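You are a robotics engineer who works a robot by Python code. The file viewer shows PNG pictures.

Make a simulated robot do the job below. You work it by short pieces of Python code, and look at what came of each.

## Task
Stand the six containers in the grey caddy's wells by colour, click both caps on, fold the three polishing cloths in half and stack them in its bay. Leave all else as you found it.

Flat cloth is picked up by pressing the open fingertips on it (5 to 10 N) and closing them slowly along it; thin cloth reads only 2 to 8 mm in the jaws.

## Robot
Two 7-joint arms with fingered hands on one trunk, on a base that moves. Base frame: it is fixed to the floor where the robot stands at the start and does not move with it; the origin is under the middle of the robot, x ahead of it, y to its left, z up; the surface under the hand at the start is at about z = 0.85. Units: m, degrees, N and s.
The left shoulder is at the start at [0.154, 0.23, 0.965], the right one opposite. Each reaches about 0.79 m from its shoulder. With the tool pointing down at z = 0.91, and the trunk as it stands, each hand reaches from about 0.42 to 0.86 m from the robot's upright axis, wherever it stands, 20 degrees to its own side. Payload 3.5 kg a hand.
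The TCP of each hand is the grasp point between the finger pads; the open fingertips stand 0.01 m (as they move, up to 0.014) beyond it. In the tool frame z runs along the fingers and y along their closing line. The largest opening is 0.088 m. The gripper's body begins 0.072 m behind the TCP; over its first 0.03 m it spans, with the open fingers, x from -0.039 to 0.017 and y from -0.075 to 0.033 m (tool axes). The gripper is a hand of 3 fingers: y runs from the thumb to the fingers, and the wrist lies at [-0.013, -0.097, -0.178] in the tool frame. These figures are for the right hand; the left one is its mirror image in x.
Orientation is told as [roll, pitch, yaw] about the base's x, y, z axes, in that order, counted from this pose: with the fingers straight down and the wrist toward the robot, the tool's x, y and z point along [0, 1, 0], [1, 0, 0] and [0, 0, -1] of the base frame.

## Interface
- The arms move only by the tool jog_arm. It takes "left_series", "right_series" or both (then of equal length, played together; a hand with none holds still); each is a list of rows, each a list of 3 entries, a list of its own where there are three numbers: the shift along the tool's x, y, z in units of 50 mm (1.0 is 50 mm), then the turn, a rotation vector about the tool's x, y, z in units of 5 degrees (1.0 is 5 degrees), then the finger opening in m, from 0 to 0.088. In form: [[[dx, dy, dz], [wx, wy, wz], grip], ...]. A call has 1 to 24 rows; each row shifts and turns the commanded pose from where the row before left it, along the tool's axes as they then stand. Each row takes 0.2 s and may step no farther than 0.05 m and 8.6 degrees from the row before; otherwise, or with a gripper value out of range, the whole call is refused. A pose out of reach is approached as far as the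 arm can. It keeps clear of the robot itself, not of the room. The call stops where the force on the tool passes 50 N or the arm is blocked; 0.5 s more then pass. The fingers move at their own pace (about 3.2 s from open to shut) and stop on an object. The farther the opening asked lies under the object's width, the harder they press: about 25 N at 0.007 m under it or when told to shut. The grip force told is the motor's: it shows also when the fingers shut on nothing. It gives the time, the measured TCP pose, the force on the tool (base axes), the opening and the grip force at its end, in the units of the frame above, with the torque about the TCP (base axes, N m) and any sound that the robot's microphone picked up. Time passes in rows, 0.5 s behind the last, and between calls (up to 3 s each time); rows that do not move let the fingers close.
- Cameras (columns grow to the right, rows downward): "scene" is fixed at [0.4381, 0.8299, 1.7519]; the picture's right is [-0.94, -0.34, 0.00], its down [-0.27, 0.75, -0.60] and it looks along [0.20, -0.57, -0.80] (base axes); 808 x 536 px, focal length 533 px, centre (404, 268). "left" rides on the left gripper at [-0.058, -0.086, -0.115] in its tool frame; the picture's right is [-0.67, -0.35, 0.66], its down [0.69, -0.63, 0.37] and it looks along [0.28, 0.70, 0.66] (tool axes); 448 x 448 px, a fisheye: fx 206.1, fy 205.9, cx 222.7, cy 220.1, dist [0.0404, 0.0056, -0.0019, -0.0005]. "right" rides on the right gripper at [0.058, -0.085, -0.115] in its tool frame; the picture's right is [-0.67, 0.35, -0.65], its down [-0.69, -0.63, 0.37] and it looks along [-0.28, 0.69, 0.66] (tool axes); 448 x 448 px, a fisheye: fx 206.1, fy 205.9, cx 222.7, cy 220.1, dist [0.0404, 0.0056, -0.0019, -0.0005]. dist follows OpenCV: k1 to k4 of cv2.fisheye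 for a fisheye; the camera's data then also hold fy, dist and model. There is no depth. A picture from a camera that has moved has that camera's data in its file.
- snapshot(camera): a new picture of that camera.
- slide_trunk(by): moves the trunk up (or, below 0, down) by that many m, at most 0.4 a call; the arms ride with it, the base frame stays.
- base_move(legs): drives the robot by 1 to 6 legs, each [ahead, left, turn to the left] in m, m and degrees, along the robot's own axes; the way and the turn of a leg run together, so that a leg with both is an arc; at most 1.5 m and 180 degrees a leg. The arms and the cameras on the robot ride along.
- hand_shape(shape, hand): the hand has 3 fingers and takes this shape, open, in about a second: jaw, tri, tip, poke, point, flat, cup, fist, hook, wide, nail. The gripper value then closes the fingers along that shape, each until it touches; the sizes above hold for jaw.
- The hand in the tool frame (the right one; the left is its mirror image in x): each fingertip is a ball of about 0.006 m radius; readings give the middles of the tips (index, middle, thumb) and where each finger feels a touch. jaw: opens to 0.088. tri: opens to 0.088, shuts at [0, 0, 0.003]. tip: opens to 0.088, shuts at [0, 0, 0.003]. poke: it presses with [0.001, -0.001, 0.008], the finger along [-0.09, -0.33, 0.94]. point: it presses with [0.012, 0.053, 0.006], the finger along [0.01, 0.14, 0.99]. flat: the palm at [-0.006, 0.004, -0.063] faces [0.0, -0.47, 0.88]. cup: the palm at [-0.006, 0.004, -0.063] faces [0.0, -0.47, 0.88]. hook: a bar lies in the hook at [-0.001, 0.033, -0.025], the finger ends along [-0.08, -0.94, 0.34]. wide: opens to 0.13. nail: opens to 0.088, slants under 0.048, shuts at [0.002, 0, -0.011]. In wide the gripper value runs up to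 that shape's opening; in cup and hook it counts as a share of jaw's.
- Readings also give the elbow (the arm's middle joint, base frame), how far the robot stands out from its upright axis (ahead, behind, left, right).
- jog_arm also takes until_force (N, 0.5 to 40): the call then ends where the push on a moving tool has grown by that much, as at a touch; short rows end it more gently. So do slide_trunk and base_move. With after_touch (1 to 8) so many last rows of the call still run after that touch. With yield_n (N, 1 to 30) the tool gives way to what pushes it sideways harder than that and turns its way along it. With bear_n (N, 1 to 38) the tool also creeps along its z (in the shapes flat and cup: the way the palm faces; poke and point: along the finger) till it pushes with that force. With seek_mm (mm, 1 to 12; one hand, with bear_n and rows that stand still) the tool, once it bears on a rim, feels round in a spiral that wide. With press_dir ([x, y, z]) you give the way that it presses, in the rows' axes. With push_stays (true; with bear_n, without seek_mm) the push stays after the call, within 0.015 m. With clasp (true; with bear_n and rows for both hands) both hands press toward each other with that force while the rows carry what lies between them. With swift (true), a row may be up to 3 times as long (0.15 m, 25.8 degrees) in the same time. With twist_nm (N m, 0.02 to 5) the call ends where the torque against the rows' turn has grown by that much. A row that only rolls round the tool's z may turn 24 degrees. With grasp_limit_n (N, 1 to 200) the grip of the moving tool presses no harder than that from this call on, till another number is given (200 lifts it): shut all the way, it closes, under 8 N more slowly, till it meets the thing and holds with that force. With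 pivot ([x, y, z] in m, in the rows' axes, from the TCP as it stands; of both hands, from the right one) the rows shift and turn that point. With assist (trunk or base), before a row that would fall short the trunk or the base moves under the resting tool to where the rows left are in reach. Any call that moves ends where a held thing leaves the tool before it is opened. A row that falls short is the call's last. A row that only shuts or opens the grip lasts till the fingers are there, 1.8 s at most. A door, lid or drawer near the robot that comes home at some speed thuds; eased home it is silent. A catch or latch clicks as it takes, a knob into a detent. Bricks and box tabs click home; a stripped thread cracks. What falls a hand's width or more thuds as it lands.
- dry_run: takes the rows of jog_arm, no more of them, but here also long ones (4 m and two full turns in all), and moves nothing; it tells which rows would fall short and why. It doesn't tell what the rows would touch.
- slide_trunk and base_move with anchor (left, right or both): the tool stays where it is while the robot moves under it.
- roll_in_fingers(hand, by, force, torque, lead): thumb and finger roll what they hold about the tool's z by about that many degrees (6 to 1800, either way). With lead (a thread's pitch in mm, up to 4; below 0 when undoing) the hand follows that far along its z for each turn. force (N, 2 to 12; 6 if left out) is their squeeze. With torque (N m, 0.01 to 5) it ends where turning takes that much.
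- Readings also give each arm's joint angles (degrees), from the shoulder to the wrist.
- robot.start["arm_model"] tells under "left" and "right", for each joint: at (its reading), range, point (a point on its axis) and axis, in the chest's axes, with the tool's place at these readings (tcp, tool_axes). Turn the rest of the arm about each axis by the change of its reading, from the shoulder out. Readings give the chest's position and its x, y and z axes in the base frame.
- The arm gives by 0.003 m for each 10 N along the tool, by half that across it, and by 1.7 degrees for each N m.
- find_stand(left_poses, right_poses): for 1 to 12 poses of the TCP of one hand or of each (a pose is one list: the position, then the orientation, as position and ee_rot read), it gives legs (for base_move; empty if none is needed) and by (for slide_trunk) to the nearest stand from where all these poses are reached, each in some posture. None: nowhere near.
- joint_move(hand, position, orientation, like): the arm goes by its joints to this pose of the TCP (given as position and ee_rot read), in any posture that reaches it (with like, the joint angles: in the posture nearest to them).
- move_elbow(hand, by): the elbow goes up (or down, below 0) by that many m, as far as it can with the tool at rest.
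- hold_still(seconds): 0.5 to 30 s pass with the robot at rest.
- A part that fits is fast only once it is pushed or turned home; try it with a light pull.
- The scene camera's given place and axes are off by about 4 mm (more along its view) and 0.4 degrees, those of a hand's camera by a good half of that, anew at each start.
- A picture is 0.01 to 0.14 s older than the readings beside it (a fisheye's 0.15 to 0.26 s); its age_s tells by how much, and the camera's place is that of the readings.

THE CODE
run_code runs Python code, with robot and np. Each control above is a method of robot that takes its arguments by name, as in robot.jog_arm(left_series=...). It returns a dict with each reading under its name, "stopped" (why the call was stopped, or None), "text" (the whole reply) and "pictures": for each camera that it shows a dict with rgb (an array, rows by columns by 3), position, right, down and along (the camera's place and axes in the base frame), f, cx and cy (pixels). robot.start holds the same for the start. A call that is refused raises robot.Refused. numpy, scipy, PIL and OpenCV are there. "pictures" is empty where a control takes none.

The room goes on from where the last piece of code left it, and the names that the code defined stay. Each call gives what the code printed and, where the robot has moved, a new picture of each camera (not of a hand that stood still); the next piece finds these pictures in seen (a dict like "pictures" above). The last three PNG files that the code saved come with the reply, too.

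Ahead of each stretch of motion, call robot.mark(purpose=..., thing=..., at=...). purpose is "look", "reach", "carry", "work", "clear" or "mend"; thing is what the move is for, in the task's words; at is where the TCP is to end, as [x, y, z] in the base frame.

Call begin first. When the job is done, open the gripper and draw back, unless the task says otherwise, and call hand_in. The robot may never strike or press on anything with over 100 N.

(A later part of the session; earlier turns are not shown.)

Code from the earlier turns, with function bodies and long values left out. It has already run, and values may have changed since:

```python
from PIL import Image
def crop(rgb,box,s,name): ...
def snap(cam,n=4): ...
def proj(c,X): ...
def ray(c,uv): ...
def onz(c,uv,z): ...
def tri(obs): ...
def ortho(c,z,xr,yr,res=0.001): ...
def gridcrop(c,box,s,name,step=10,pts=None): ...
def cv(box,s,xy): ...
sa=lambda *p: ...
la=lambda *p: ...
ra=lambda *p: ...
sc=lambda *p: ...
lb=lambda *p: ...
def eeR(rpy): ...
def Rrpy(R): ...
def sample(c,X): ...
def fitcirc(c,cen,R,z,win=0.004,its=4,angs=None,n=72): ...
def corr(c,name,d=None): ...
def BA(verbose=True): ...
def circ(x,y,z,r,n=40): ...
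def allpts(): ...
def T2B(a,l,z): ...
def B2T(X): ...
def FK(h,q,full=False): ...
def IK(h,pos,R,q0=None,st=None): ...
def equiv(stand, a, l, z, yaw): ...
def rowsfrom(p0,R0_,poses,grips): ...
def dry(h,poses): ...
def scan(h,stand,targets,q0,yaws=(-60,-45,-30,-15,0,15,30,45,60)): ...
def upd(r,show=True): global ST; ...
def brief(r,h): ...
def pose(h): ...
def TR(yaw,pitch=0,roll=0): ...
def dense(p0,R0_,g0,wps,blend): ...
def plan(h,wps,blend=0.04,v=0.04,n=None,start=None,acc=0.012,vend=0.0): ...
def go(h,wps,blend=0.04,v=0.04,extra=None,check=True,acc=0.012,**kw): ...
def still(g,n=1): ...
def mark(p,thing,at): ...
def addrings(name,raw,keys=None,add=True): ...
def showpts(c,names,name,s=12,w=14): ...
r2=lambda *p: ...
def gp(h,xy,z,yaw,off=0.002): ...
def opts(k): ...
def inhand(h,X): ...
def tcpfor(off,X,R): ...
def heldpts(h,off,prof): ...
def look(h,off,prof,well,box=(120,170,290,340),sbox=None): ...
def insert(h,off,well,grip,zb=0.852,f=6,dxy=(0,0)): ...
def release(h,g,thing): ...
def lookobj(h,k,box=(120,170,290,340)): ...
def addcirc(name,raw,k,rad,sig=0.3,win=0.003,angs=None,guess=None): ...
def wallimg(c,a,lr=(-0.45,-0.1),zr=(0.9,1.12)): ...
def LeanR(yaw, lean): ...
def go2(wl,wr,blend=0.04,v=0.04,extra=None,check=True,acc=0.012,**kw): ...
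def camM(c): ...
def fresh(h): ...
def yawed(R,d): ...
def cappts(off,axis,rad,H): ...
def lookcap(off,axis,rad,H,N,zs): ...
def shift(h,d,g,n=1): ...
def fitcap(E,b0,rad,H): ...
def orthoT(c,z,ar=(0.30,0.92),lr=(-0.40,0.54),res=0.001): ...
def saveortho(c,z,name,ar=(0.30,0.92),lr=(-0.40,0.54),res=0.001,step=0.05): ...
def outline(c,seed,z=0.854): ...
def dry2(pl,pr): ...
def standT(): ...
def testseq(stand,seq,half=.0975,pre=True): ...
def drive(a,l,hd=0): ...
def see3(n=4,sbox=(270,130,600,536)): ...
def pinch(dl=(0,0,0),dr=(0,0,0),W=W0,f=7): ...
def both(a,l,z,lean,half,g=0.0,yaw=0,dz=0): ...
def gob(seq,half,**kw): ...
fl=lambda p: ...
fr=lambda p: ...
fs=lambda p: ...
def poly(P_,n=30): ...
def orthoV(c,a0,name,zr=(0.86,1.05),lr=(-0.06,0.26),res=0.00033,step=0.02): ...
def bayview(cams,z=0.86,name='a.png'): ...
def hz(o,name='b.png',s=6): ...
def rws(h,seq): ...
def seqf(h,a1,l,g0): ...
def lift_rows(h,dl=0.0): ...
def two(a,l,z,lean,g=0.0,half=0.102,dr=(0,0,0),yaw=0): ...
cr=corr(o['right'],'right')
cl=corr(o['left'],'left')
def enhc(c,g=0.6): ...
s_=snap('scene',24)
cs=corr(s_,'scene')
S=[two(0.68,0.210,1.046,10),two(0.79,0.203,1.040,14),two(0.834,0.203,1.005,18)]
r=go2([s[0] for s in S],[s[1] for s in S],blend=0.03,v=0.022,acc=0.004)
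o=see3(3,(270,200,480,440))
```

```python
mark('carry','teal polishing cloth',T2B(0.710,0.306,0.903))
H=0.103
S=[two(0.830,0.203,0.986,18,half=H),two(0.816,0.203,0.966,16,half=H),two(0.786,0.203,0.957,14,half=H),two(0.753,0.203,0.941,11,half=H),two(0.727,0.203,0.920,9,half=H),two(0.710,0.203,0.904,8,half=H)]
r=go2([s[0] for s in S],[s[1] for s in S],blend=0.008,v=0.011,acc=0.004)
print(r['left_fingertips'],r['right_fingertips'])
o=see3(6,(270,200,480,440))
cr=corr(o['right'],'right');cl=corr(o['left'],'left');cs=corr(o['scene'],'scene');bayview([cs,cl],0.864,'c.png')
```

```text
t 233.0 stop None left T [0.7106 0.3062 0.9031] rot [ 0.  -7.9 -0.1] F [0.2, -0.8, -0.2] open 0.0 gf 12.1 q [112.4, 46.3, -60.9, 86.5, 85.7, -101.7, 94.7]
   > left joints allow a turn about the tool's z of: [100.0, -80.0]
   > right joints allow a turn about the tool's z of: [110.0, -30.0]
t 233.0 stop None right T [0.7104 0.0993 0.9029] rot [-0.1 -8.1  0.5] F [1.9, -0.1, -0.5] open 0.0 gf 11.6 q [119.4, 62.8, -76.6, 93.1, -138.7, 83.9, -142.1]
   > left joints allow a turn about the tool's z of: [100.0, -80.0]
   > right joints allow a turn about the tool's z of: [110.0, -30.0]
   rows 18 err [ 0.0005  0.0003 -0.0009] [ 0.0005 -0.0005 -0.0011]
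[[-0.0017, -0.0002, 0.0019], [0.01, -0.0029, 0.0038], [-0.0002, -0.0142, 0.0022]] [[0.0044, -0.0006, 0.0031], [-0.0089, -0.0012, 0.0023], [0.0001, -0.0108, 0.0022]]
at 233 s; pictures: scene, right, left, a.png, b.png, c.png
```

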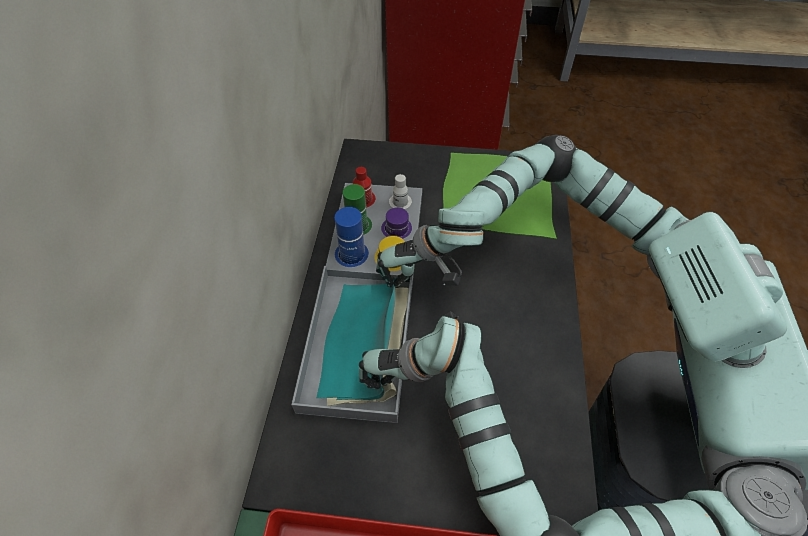

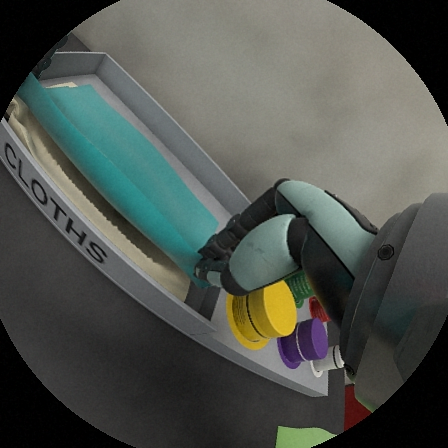

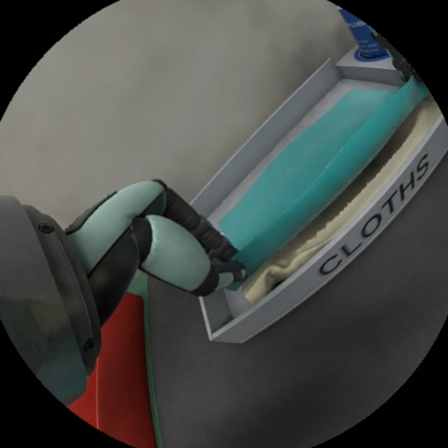

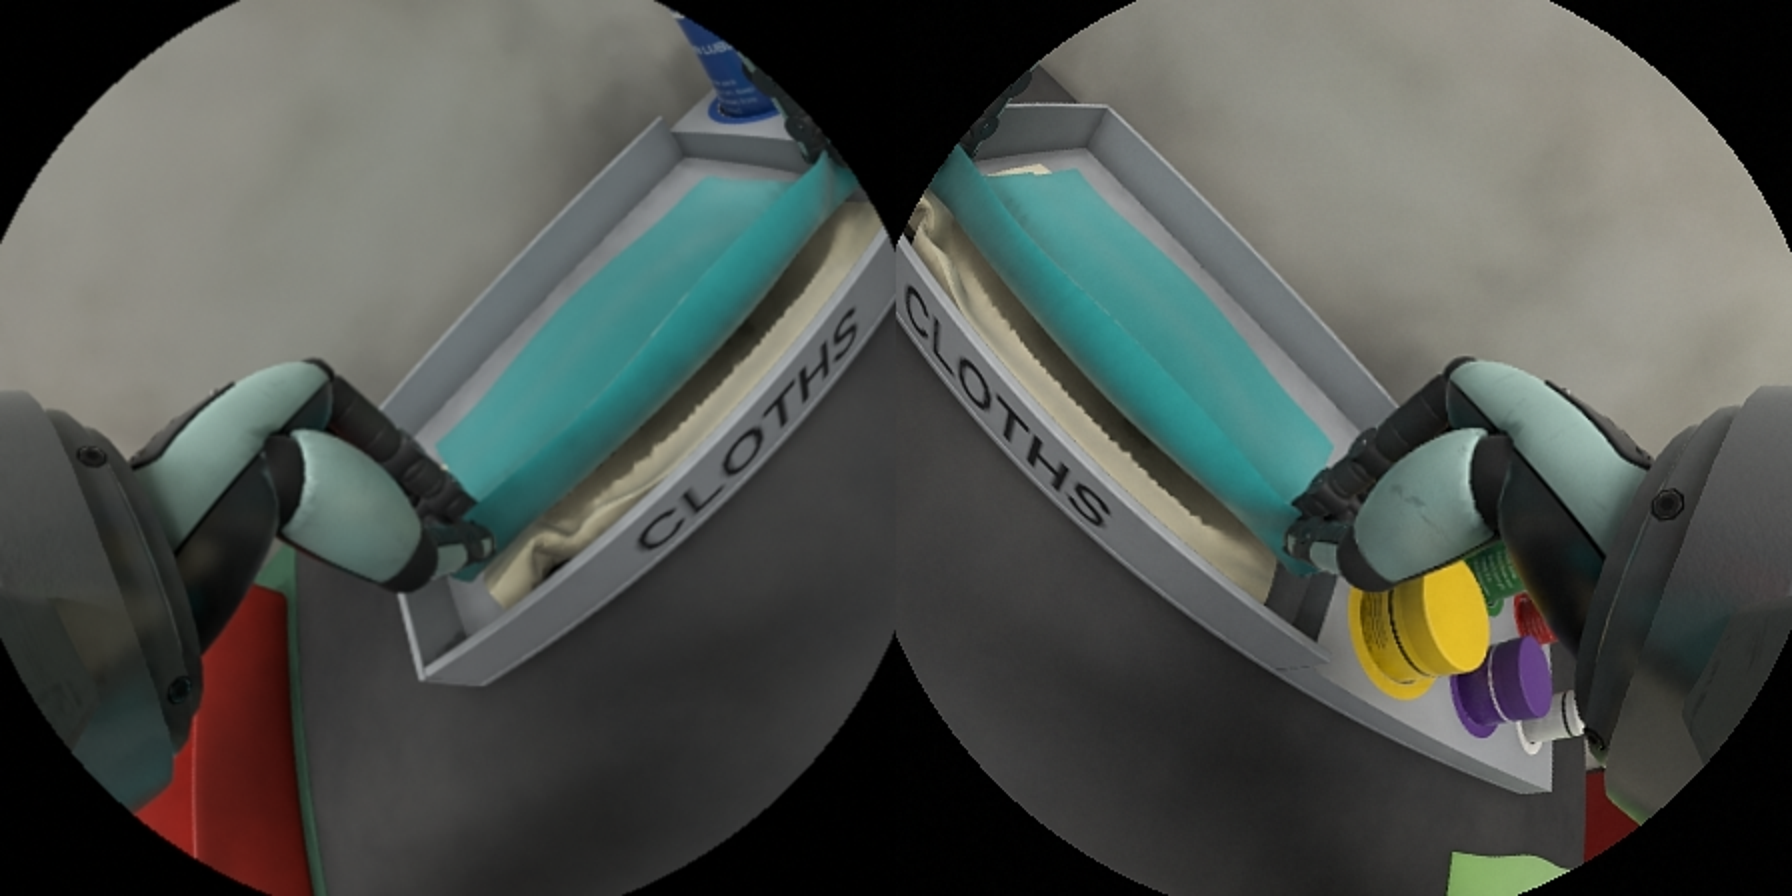

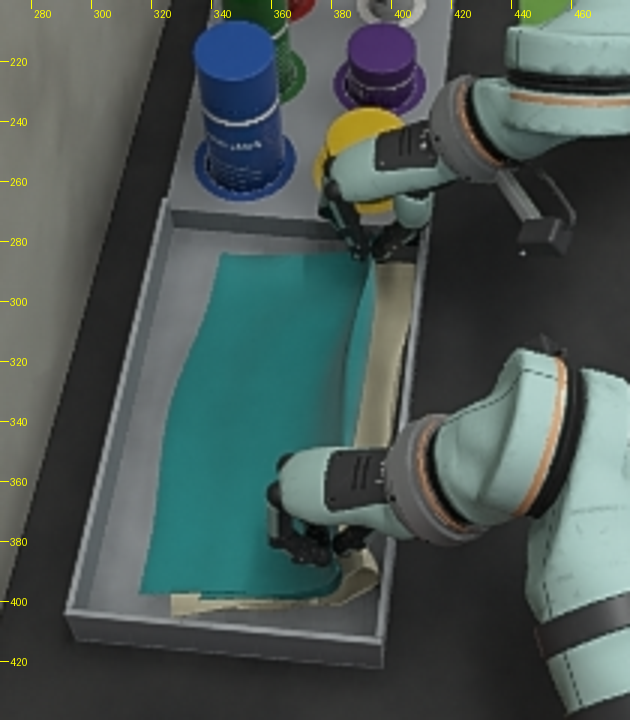

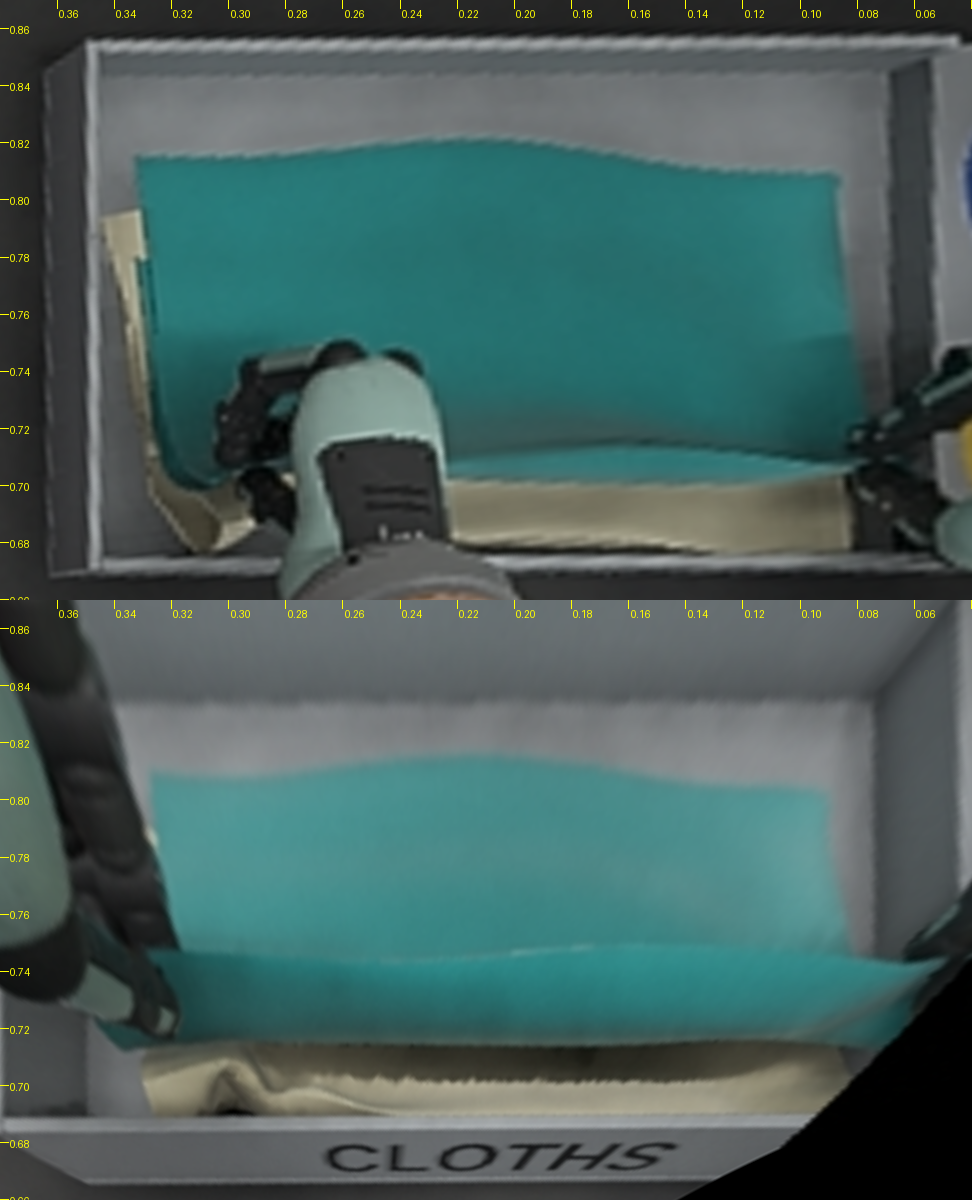

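```python
def dryS(S):
    wl=[s[0] for s in S];wr=[s[1] for s in S]
    rl,_=plan('left',wl,0.005,0.03,n=24);rr,_=plan('right',wr,0.005,0.03,n=24)
    return [ln[:230] for ln in robot.dry_run(left_series=rl,right_series=rr)['text'].split('\n') if 'fingertips' not in ln]
for l0,l1 in((0,0),(-5,-5),(-8,-8),(-5,3),(0,6)):
    S=[two(0.718,0.205,1.015,l0,half=H),two(0.727,0.205,0.968,l0,half=H),two(0.772,0.205,0.938,(l0+l1)/2,half=H),two(0.81,0.205,0.903,l1,half=H)]
    print(l0,l1,dryS(S))
```

```text
0 0 ['every row is in reach']
-5 -5 ['left hand would fall short: row 21, 22, 24 (row 21: the arm is stretched; short by 0.01 m and 0.0 degrees; no clear posture reaches the last pose from here; it does with the base 0.1 m ahead and 0.0 to the left; it does with the t', 'right hand would fall short: row 20, 21 (row 20: joint 7 at its end (1 is at the shoulder); short by 0.013 m and 1.0 degrees; another posture of the arm reaches the last pose; with assist the robot looks for a place from which the']
-8 -8 ['left hand would fall short: row 19, 20, 21, 22, 24 (row 19: the arm is stretched; short by 0.009 m and 0.0 degrees; no clear posture reaches the last pose from here; it does with the base 0.1 m ahead and 0.0 to the left; it does w', 'right hand would fall short: row 17, 18, 19, 20, 21 (row 17: joint 7 at its end (1 is at the shoulder); short by 0.007 m and 0.0 degrees; the last pose is in reach with the trunk moved by -0.05 m; with assist the robot looks for a']
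-5 3 ['every row is in reach']
0 6 ['every row is in reach']
at 233 s; pictures: scene
```

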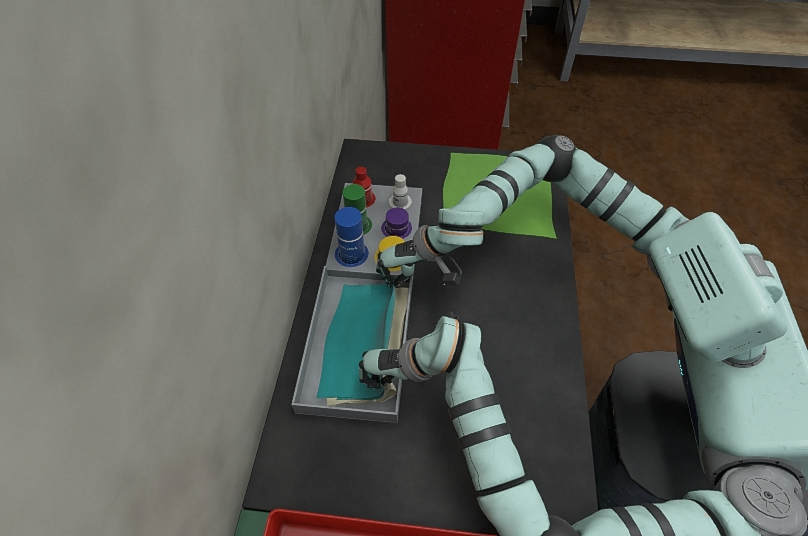

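```python
mark('mend','teal polishing cloth',T2B(0.722,0.309,1.014))
S=[two(0.726,0.205,0.965,4,half=H),two(0.722,0.206,1.014,0,half=H)]
r=go2([s[0] for s in S],[s[1] for s in S],blend=0.02,v=0.016,acc=0.004)
print(r['left_fingertips'],r['right_fingertips'])
o=see3(6,(270,200,480,440))
cr=corr(o['right'],'right');cl=corr(o['left'],'left');cs=corr(o['scene'],'scene')
Image.fromarray(np.vstack([np.array(orthoV(c,0.716,None,zr=(0.85,1.04),lr=(0.05,0.37))) for c in(cl,cr)])).save('c.png')
```

```text
t 235.8 stop None left T [0.7215 0.3091 1.0152] rot [-0.1 -0.5 -0. ] F [-0.4, -1.8, -0.5] open 0.0 gf 11.6 q [126.9, 39.2, -56.8, 60.4, 102.1, -113.0, 82.5]
   > left joints allow a turn about the tool's z of: [70.0, -50.0]
   > right joints allow a turn about the tool's z of: [60.0, 0.0]
t 235.8 stop None right T [0.7216 0.1031 1.0148] rot [ 0.  -0.2 -0.3] F [2.4, 1.5, -3.5] open 0.0 gf 12.2 q [134.5, 54.1, -78.8, 67.0, -125.5, 97.2, -165.9]
   > left joints allow a turn about the tool's z of: [70.0, -50.0]
   > right joints allow a turn about the tool's z of: [60.0, 0.0]
   rows 11 err [-0.0005 -0.      0.0012] [-0.0004 -0.      0.0008]
[[-0.0017, -0.0002, 0.0019], [0.01, -0.0029, 0.0038], [-0.0002, -0.0142, 0.0022]] [[0.0044, -0.0006, 0.0031], [-0.0089, -0.0012, 0.0023], [0.0001, -0.0108, 0.0022]]
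at 237 s; pictures: scene, right, left, a.png, b.png, c.png
```

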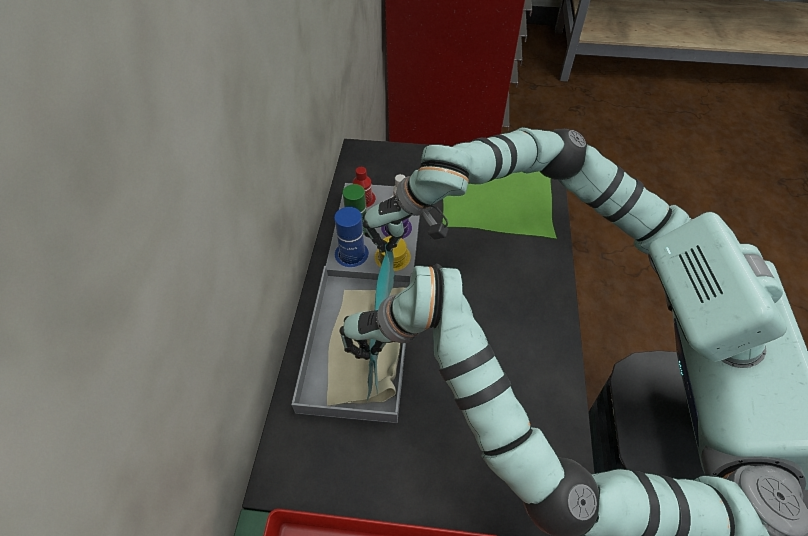

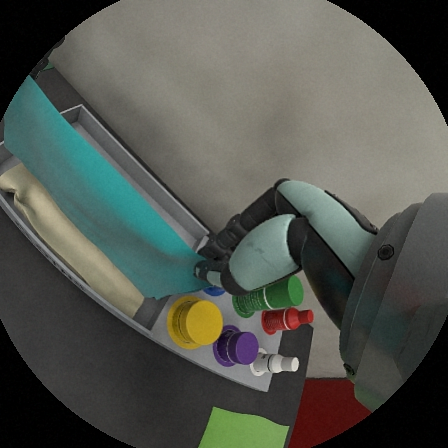

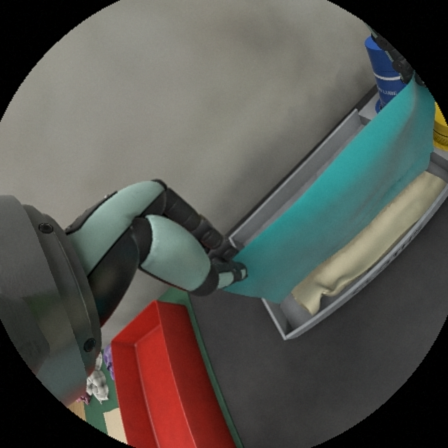

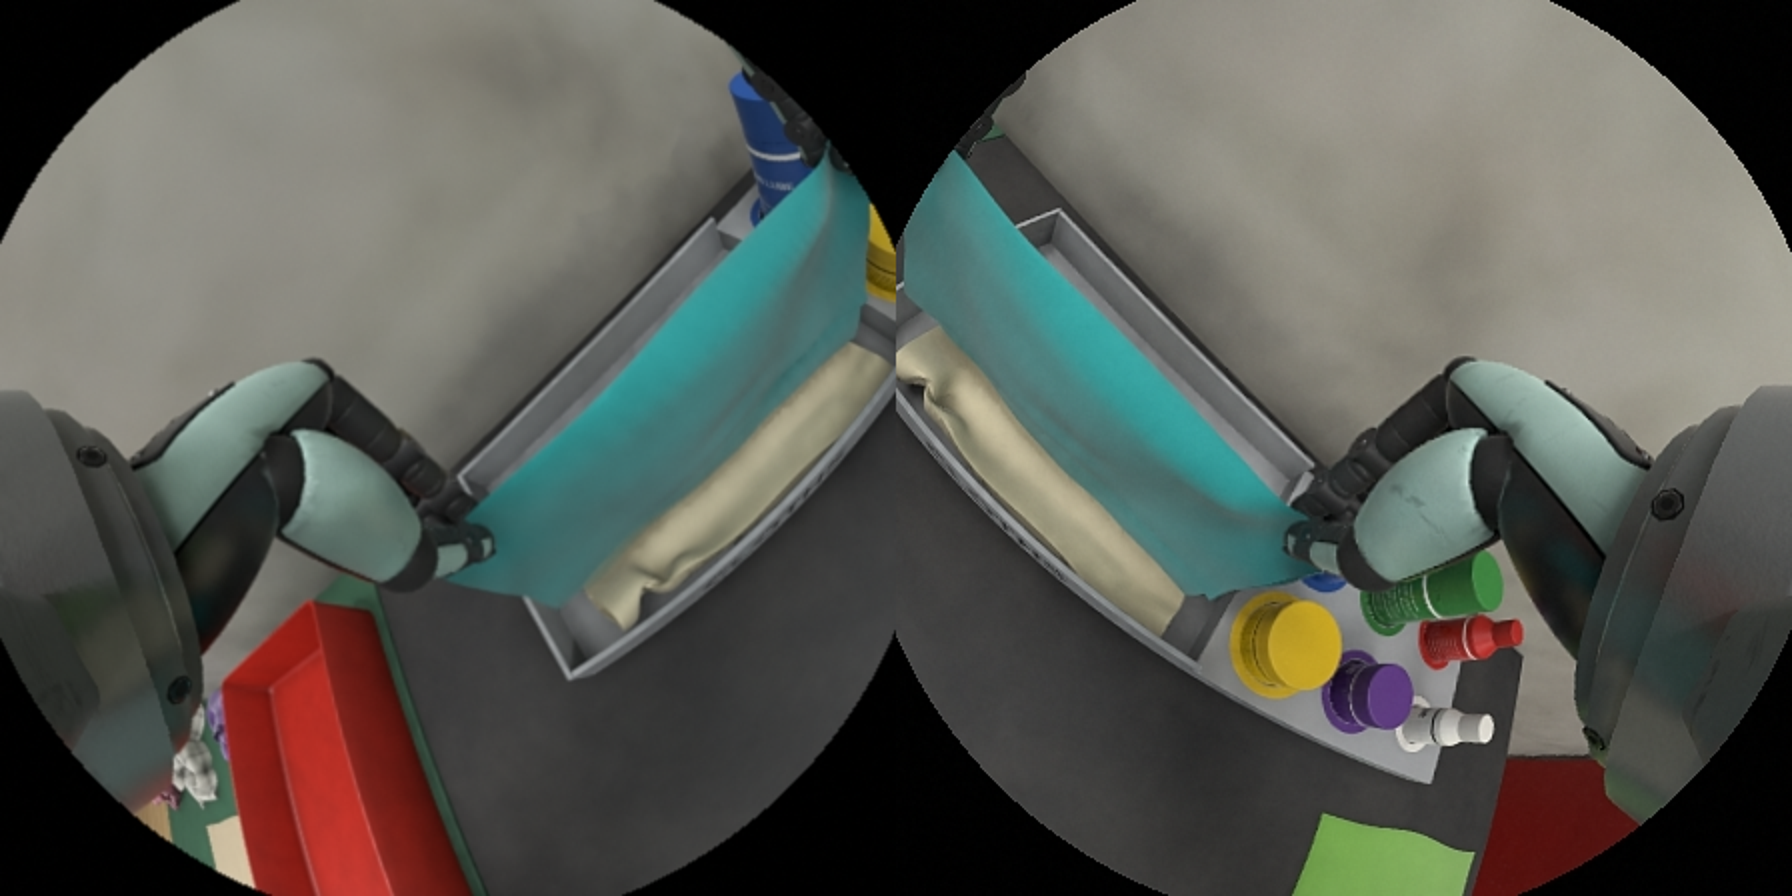

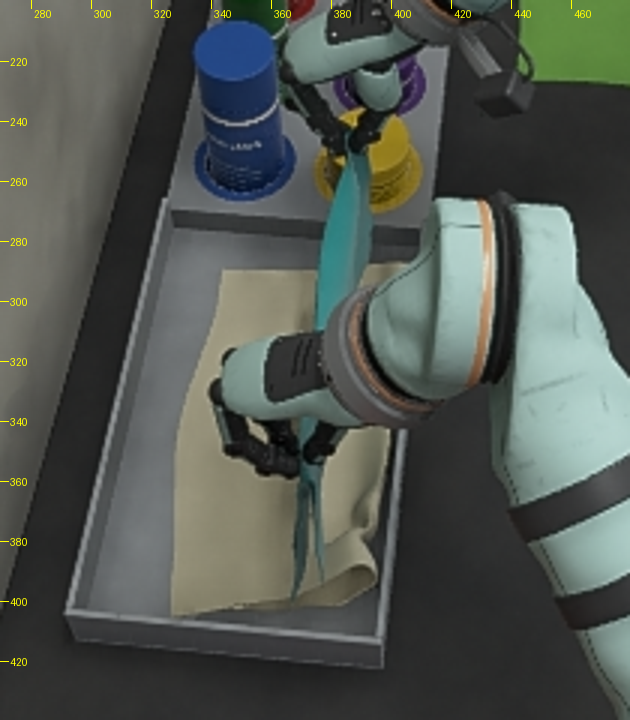

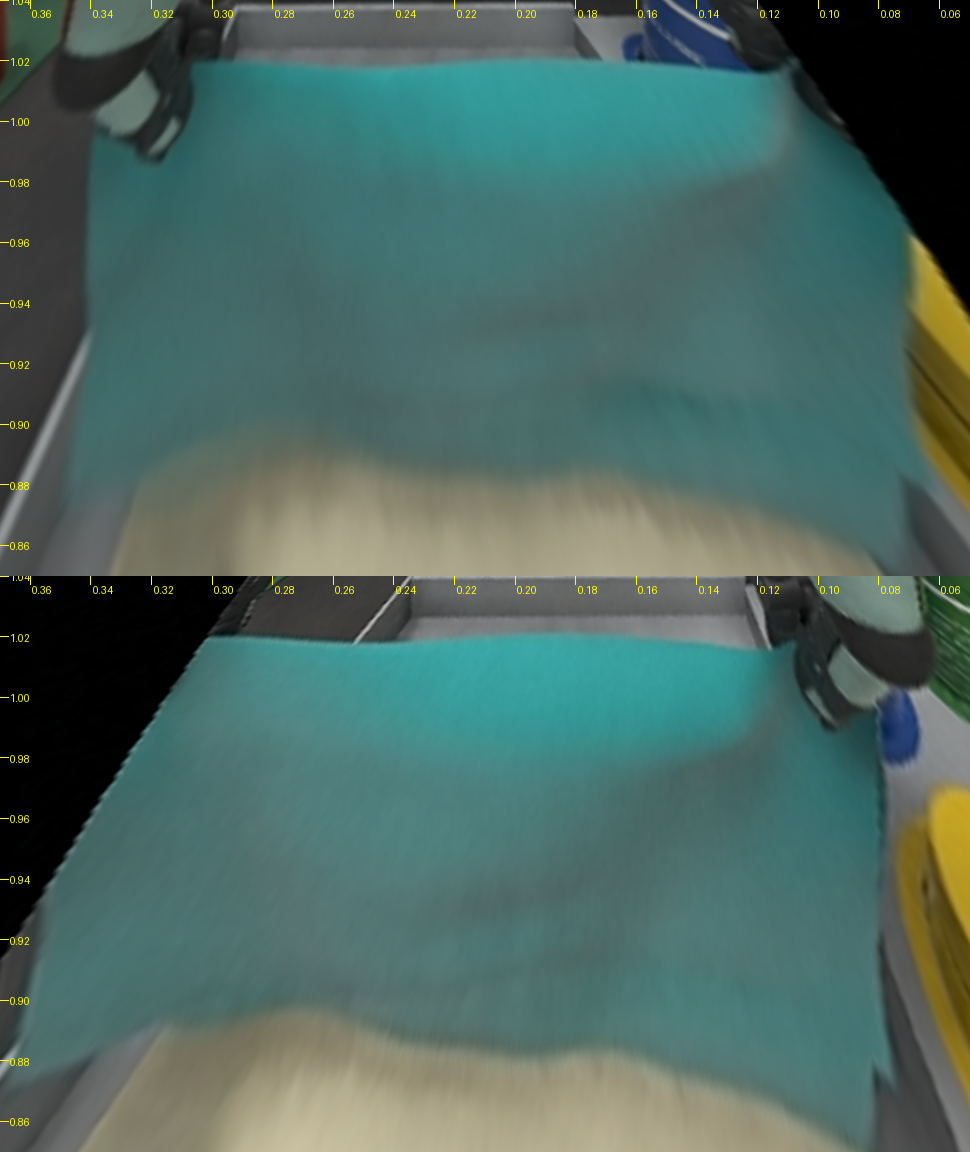

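```python
mark('mend','teal polishing cloth',T2B(0.812,0.309,0.903))
PL=[(0.714,0.996),(0.730,0.980),(0.728,0.972),(0.745,0.962),(0.772,0.940),(0.797,0.918),(0.812,0.903)]
PR=[(0.722,1.005),(0.738,0.990),(0.733,0.967),(0.750,0.957),(0.775,0.937),(0.798,0.917),(0.810,0.903)]
LN=[0,0,0,0,0,1,2]
def timed(h,P,l,ns,g=0.0):
    p0,R0_=pose(h);T=B2T(p0);prev=np.array([T[0],T[2],0.0]);out=[]
    for (a,z),ln,n in zip(P,LN,ns):
        cur=np.array([a,z,ln])
        for k in range(1,n+1):
            x=prev+(cur-prev)*k/n;out.append((T2B(x[0],l,x[1]),LeanR(0,x[2])))
        prev=cur
    return rowsfrom(p0,R0_,out,[g]*len(out))
ns=[3,3,3,3,4,4,4]
rl=timed('left',PL,0.309,ns);rr=timed('right',PR,0.103,ns)
t=robot.dry_run(left_series=rl,right_series=rr)['text'];print(t[:200])
assert 'fall short' not in t
r=upd(robot.jog_arm(left_series=rl,right_series=rr),False);brief(r,'left');brief(r,'right')
o=see3(6,(270,200,480,440))
cr=corr(o['right'],'right');cl=corr(o['left'],'left');cs=corr(o['scene'],'scene');bayview([cl,cr],0.866,'c.png')
```

```text
every row is in reach
left fingertips at the last pose, as now bent (base frame): [[0.714, 0.492, 0.9], [0.708, 0.503, 0.899], [0.701, 0.491, 0.9]]
right fingertips at the last pose, as now bent (base
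t 242.4 stop None left T [0.8109 0.31   0.9022] rot [ 0.1 -1.8 -0. ] F [0.1, -0.1, 1.9] open 0.0 gf 12.3 q [119.7, 26.7, -58.0, 34.7, 83.7, -86.8, 59.5]
   > left joints allow a turn about the tool's z of: [30.0, -10.0]
   > right joints allow a turn about the tool's z of: [30.0, 0.0]
t 242.4 stop None right T [0.8109 0.1033 0.902 ] rot [ 0.  -1.7  0.2] F [-1.0, -0.6, -1.2] open 0.0 gf 12.0 q [121.3, 41.1, -75.6, 45.6, -126.3, 79.3, -168.6]
   > left joints allow a turn about the tool's z of: [30.0, -10.0]
   > right joints allow a turn about the tool's z of: [30.0, 0.0]
at 242 s; pictures: scene, right, left, a.png, b.png, c.png
```

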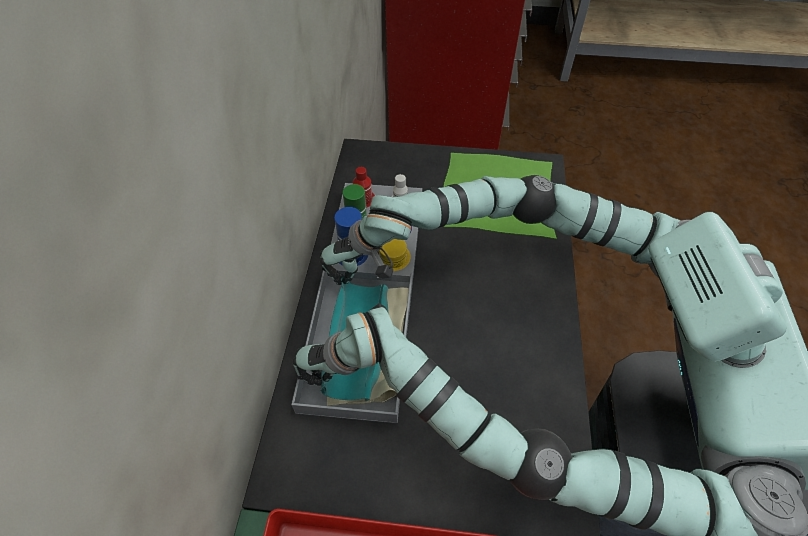

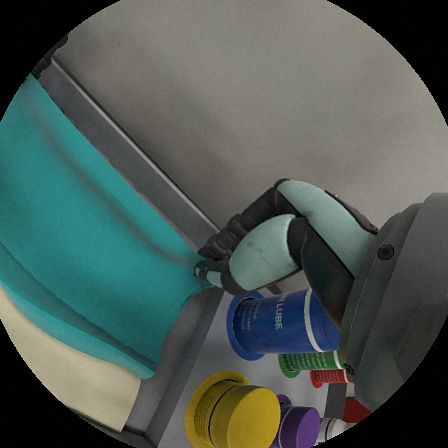

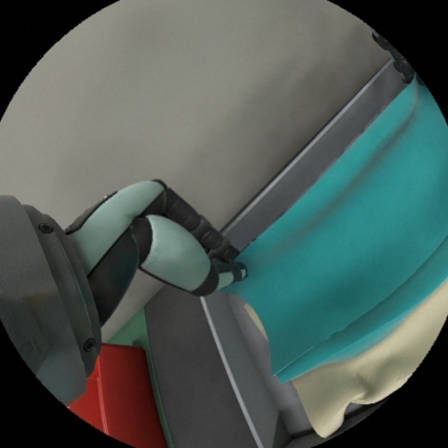

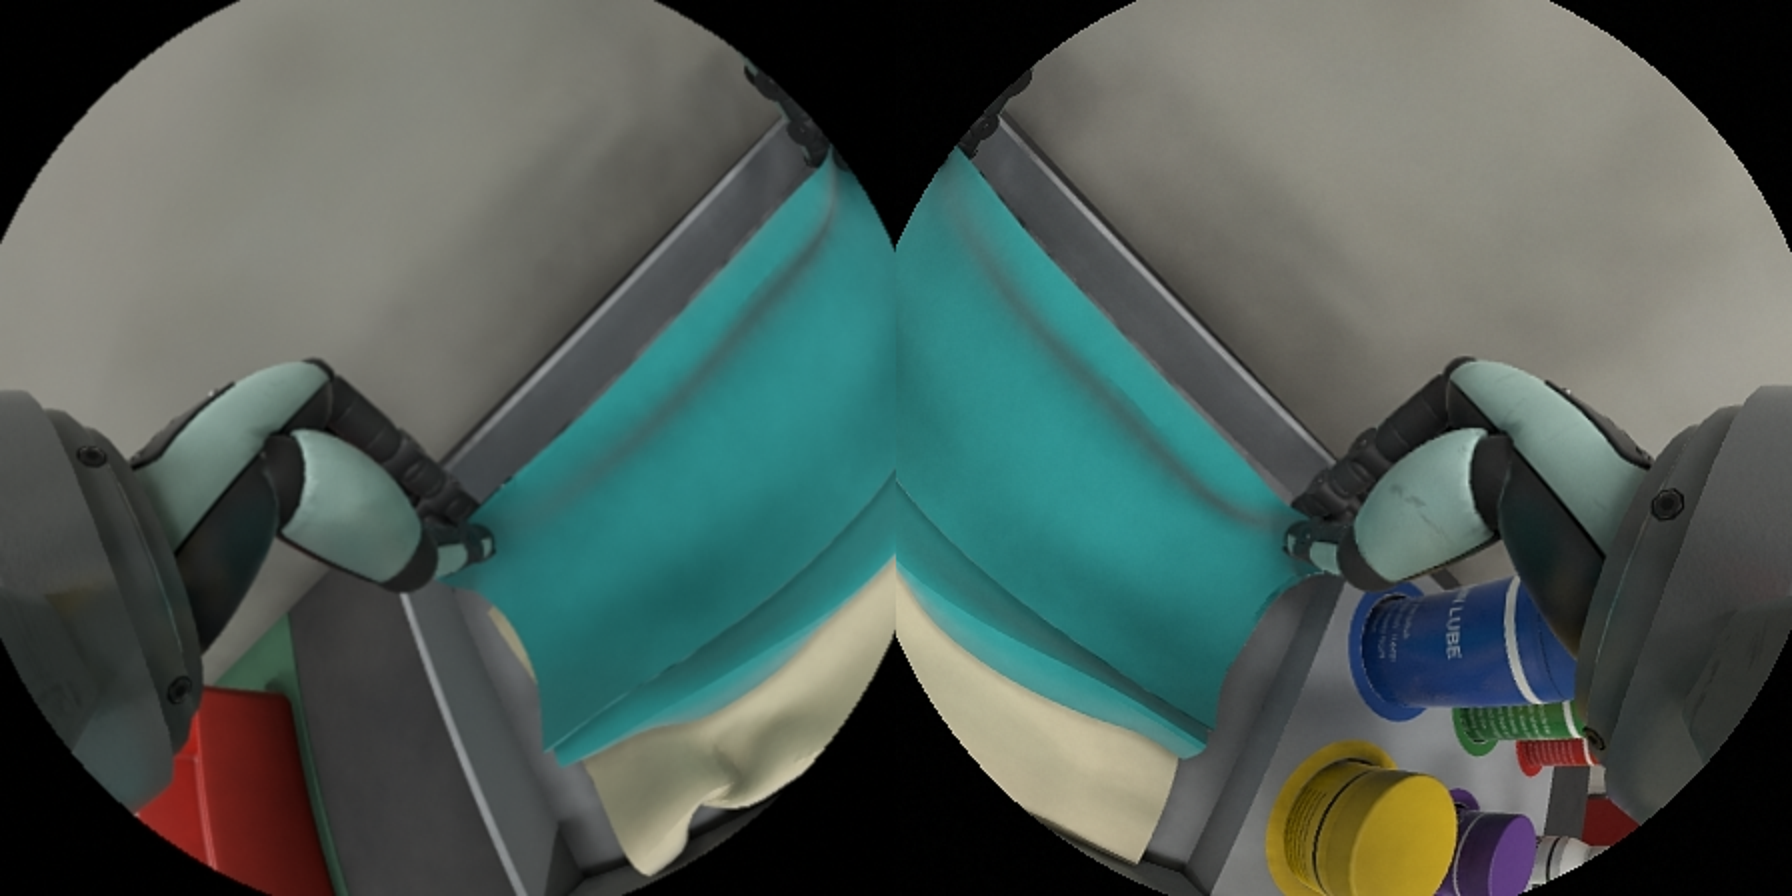

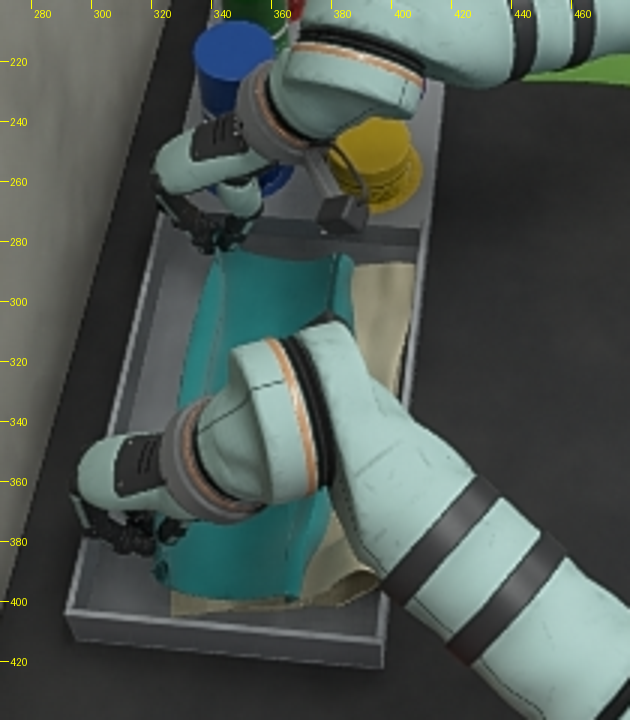

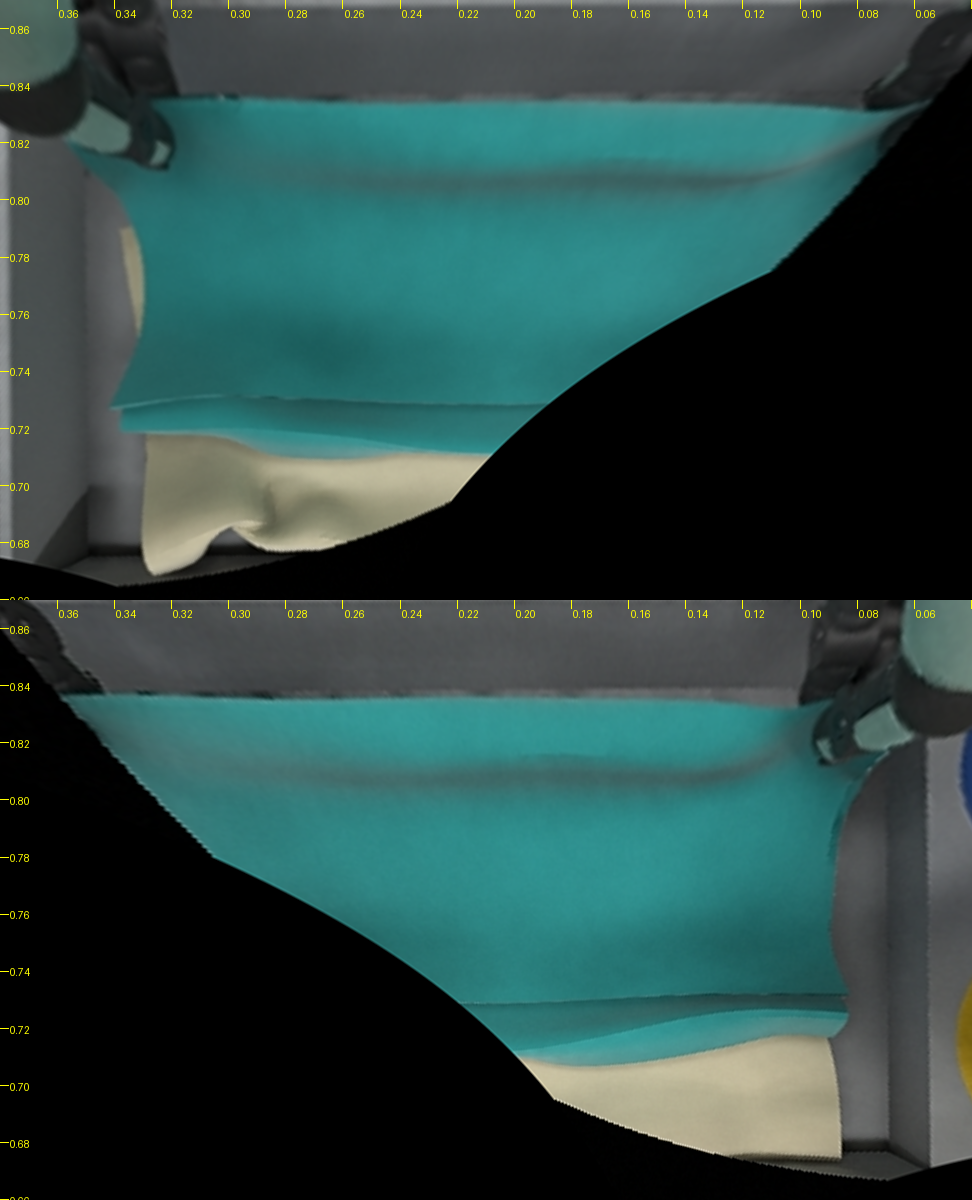

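```python
o={k:snap(k,14) for k in('left','right','scene')}
gridcrop(enhc(o['scene']),(310,365,390,415),14,'a.png',step=10)
gridcrop(enhc(o['right']),(80,310,200,400),10,'b.png',step=10)
gridcrop(enhc(o['left']),(250,310,370,400),10,'c.png',step=10)
```

```text
at 242 s; pictures: a.png, b.png, c.png
```

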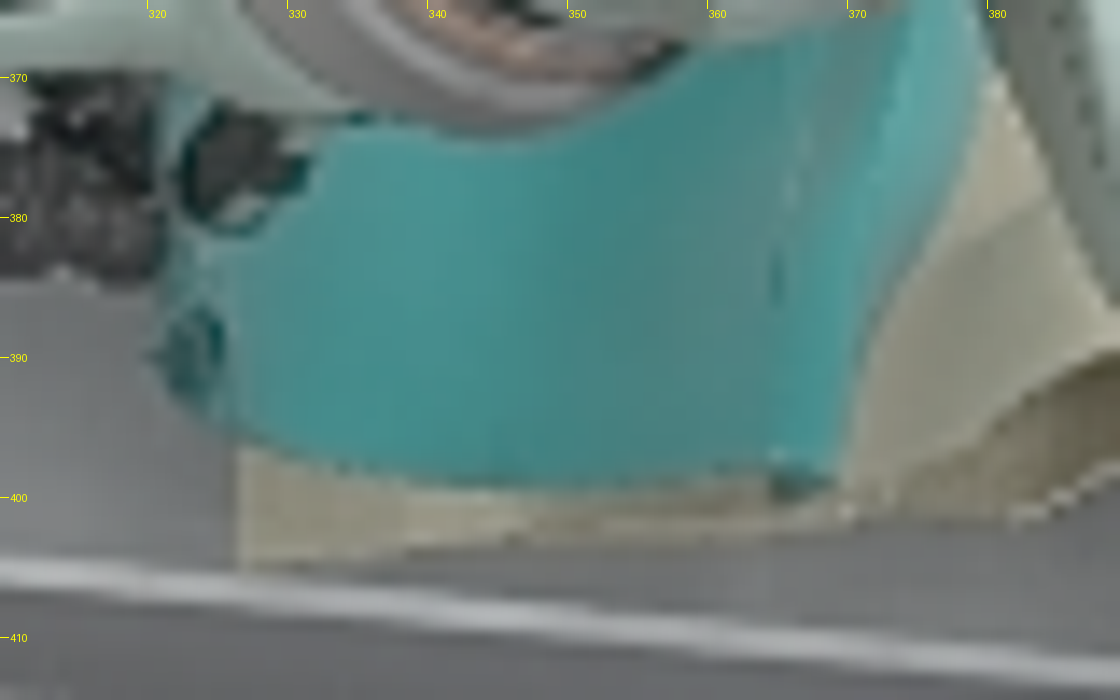

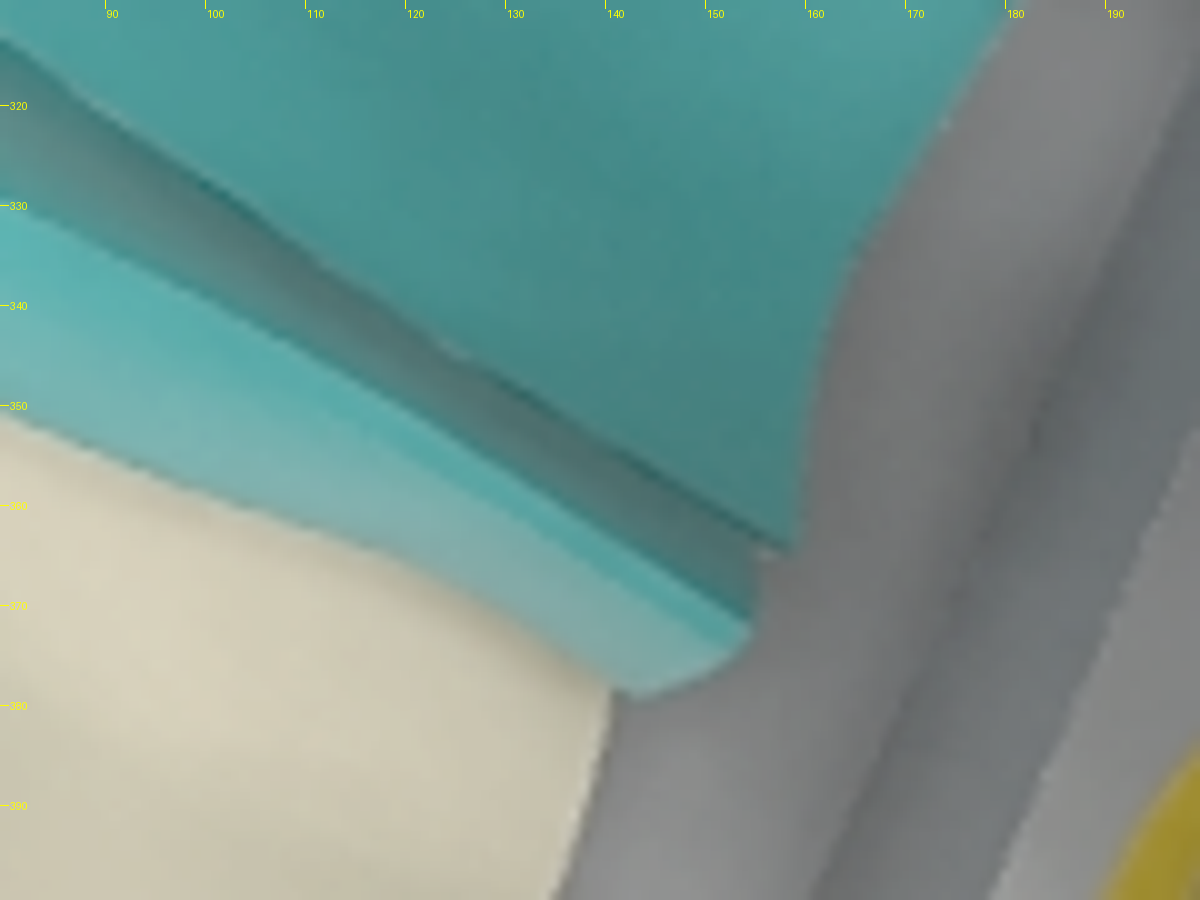

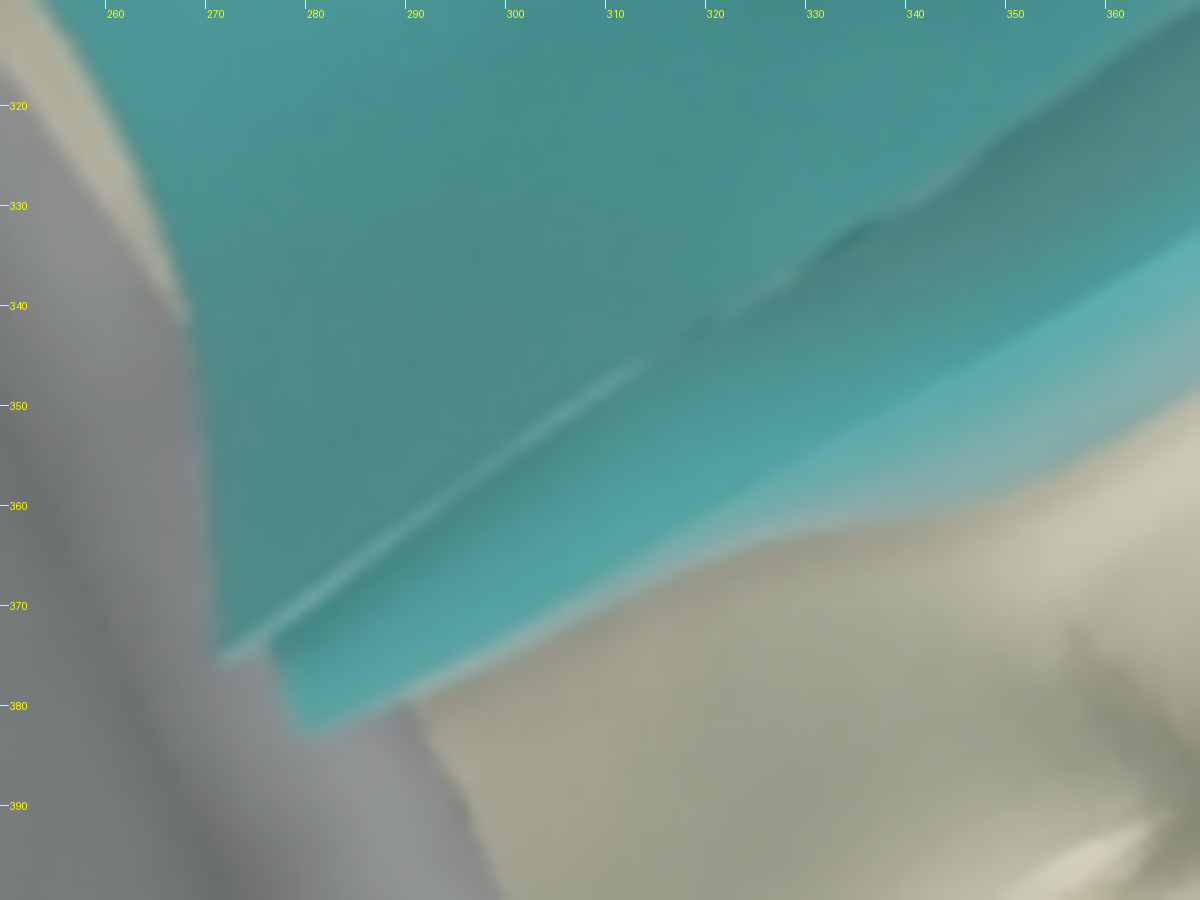

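```python
mark('carry','teal polishing cloth',T2B(0.821,0.309,0.906))
S=[two(0.821,0.206,0.906,4,half=H)]
r=go2([s[0] for s in S],[s[1] for s in S],v=0.005,acc=0.004)
mark('clear','teal polishing cloth',T2B(0.80,0.309,0.97))
r=upd(robot.jog_arm(left_series=still(0.018),right_series=still(0.018)),False);brief(r,'left');brief(r,'right')
o=see3(6,(270,200,480,440))
cr=corr(o['right'],'right');cl=corr(o['left'],'left');cs=corr(o['scene'],'scene');bayview([cl,cr],0.866,'c.png')
```

```text
t 244.1 stop None left T [0.821  0.3078 0.906 ] rot [ 0.  -3.7 -0. ] F [-0.3, -1.4, 1.5] open 0.0 gf 12.0 q [120.9, 24.6, -58.3, 29.8, 81.8, -82.9, 56.1]
   > left joints allow a turn about the tool's z of: [20.0, -10.0]
   > right joints allow a turn about the tool's z of: [30.0, 0.0]
t 244.1 stop None right T [0.8196 0.1022 0.9058] rot [-0.2 -4.1 -0. ] F [0.0, -0.3, -1.8] open 0.0 gf 12.1 q [121.3, 40.6, -75.5, 44.6, -127.2, 76.9, -167.5]
   > left joints allow a turn about the tool's z of: [20.0, -10.0]
   > right joints allow a turn about the tool's z of: [30.0, 0.0]
   rows 4 err [ 0.0003 -0.0011  0.    ] [-0.0011 -0.0011 -0.0002]
t 245.2 stop None left T [0.8211 0.308  0.9059] rot [ 0.  -3.7 -0. ] F [-0.3, -1.3, 1.5] open 0.0165 gf 0.1 q [120.9, 24.6, -58.3, 29.8, 81.8, -82.9, 56.1]
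   > left joints allow a turn about the tool's z of: [20.0, -10.0]
   > right joints allow a turn about the tool's z of: [30.0, 0.0]
t 245.2 stop None right T [0.8197 0.1022 0.9057] rot [-0.2 -4.  -0.1] F [0.0, -0.3, -1.8] open 0.0201 gf 0.1 q [121.3, 40.6, -75.5, 44.5, -127.1, 76.9, -167.6]
   > left joints allow a turn about the tool's z of: [20.0, -10.0]
   > right joints allow a turn about the tool's z of: [30.0, 0.0]
at 245 s; pictures: scene, right, left, a.png, b.png, c.png
```

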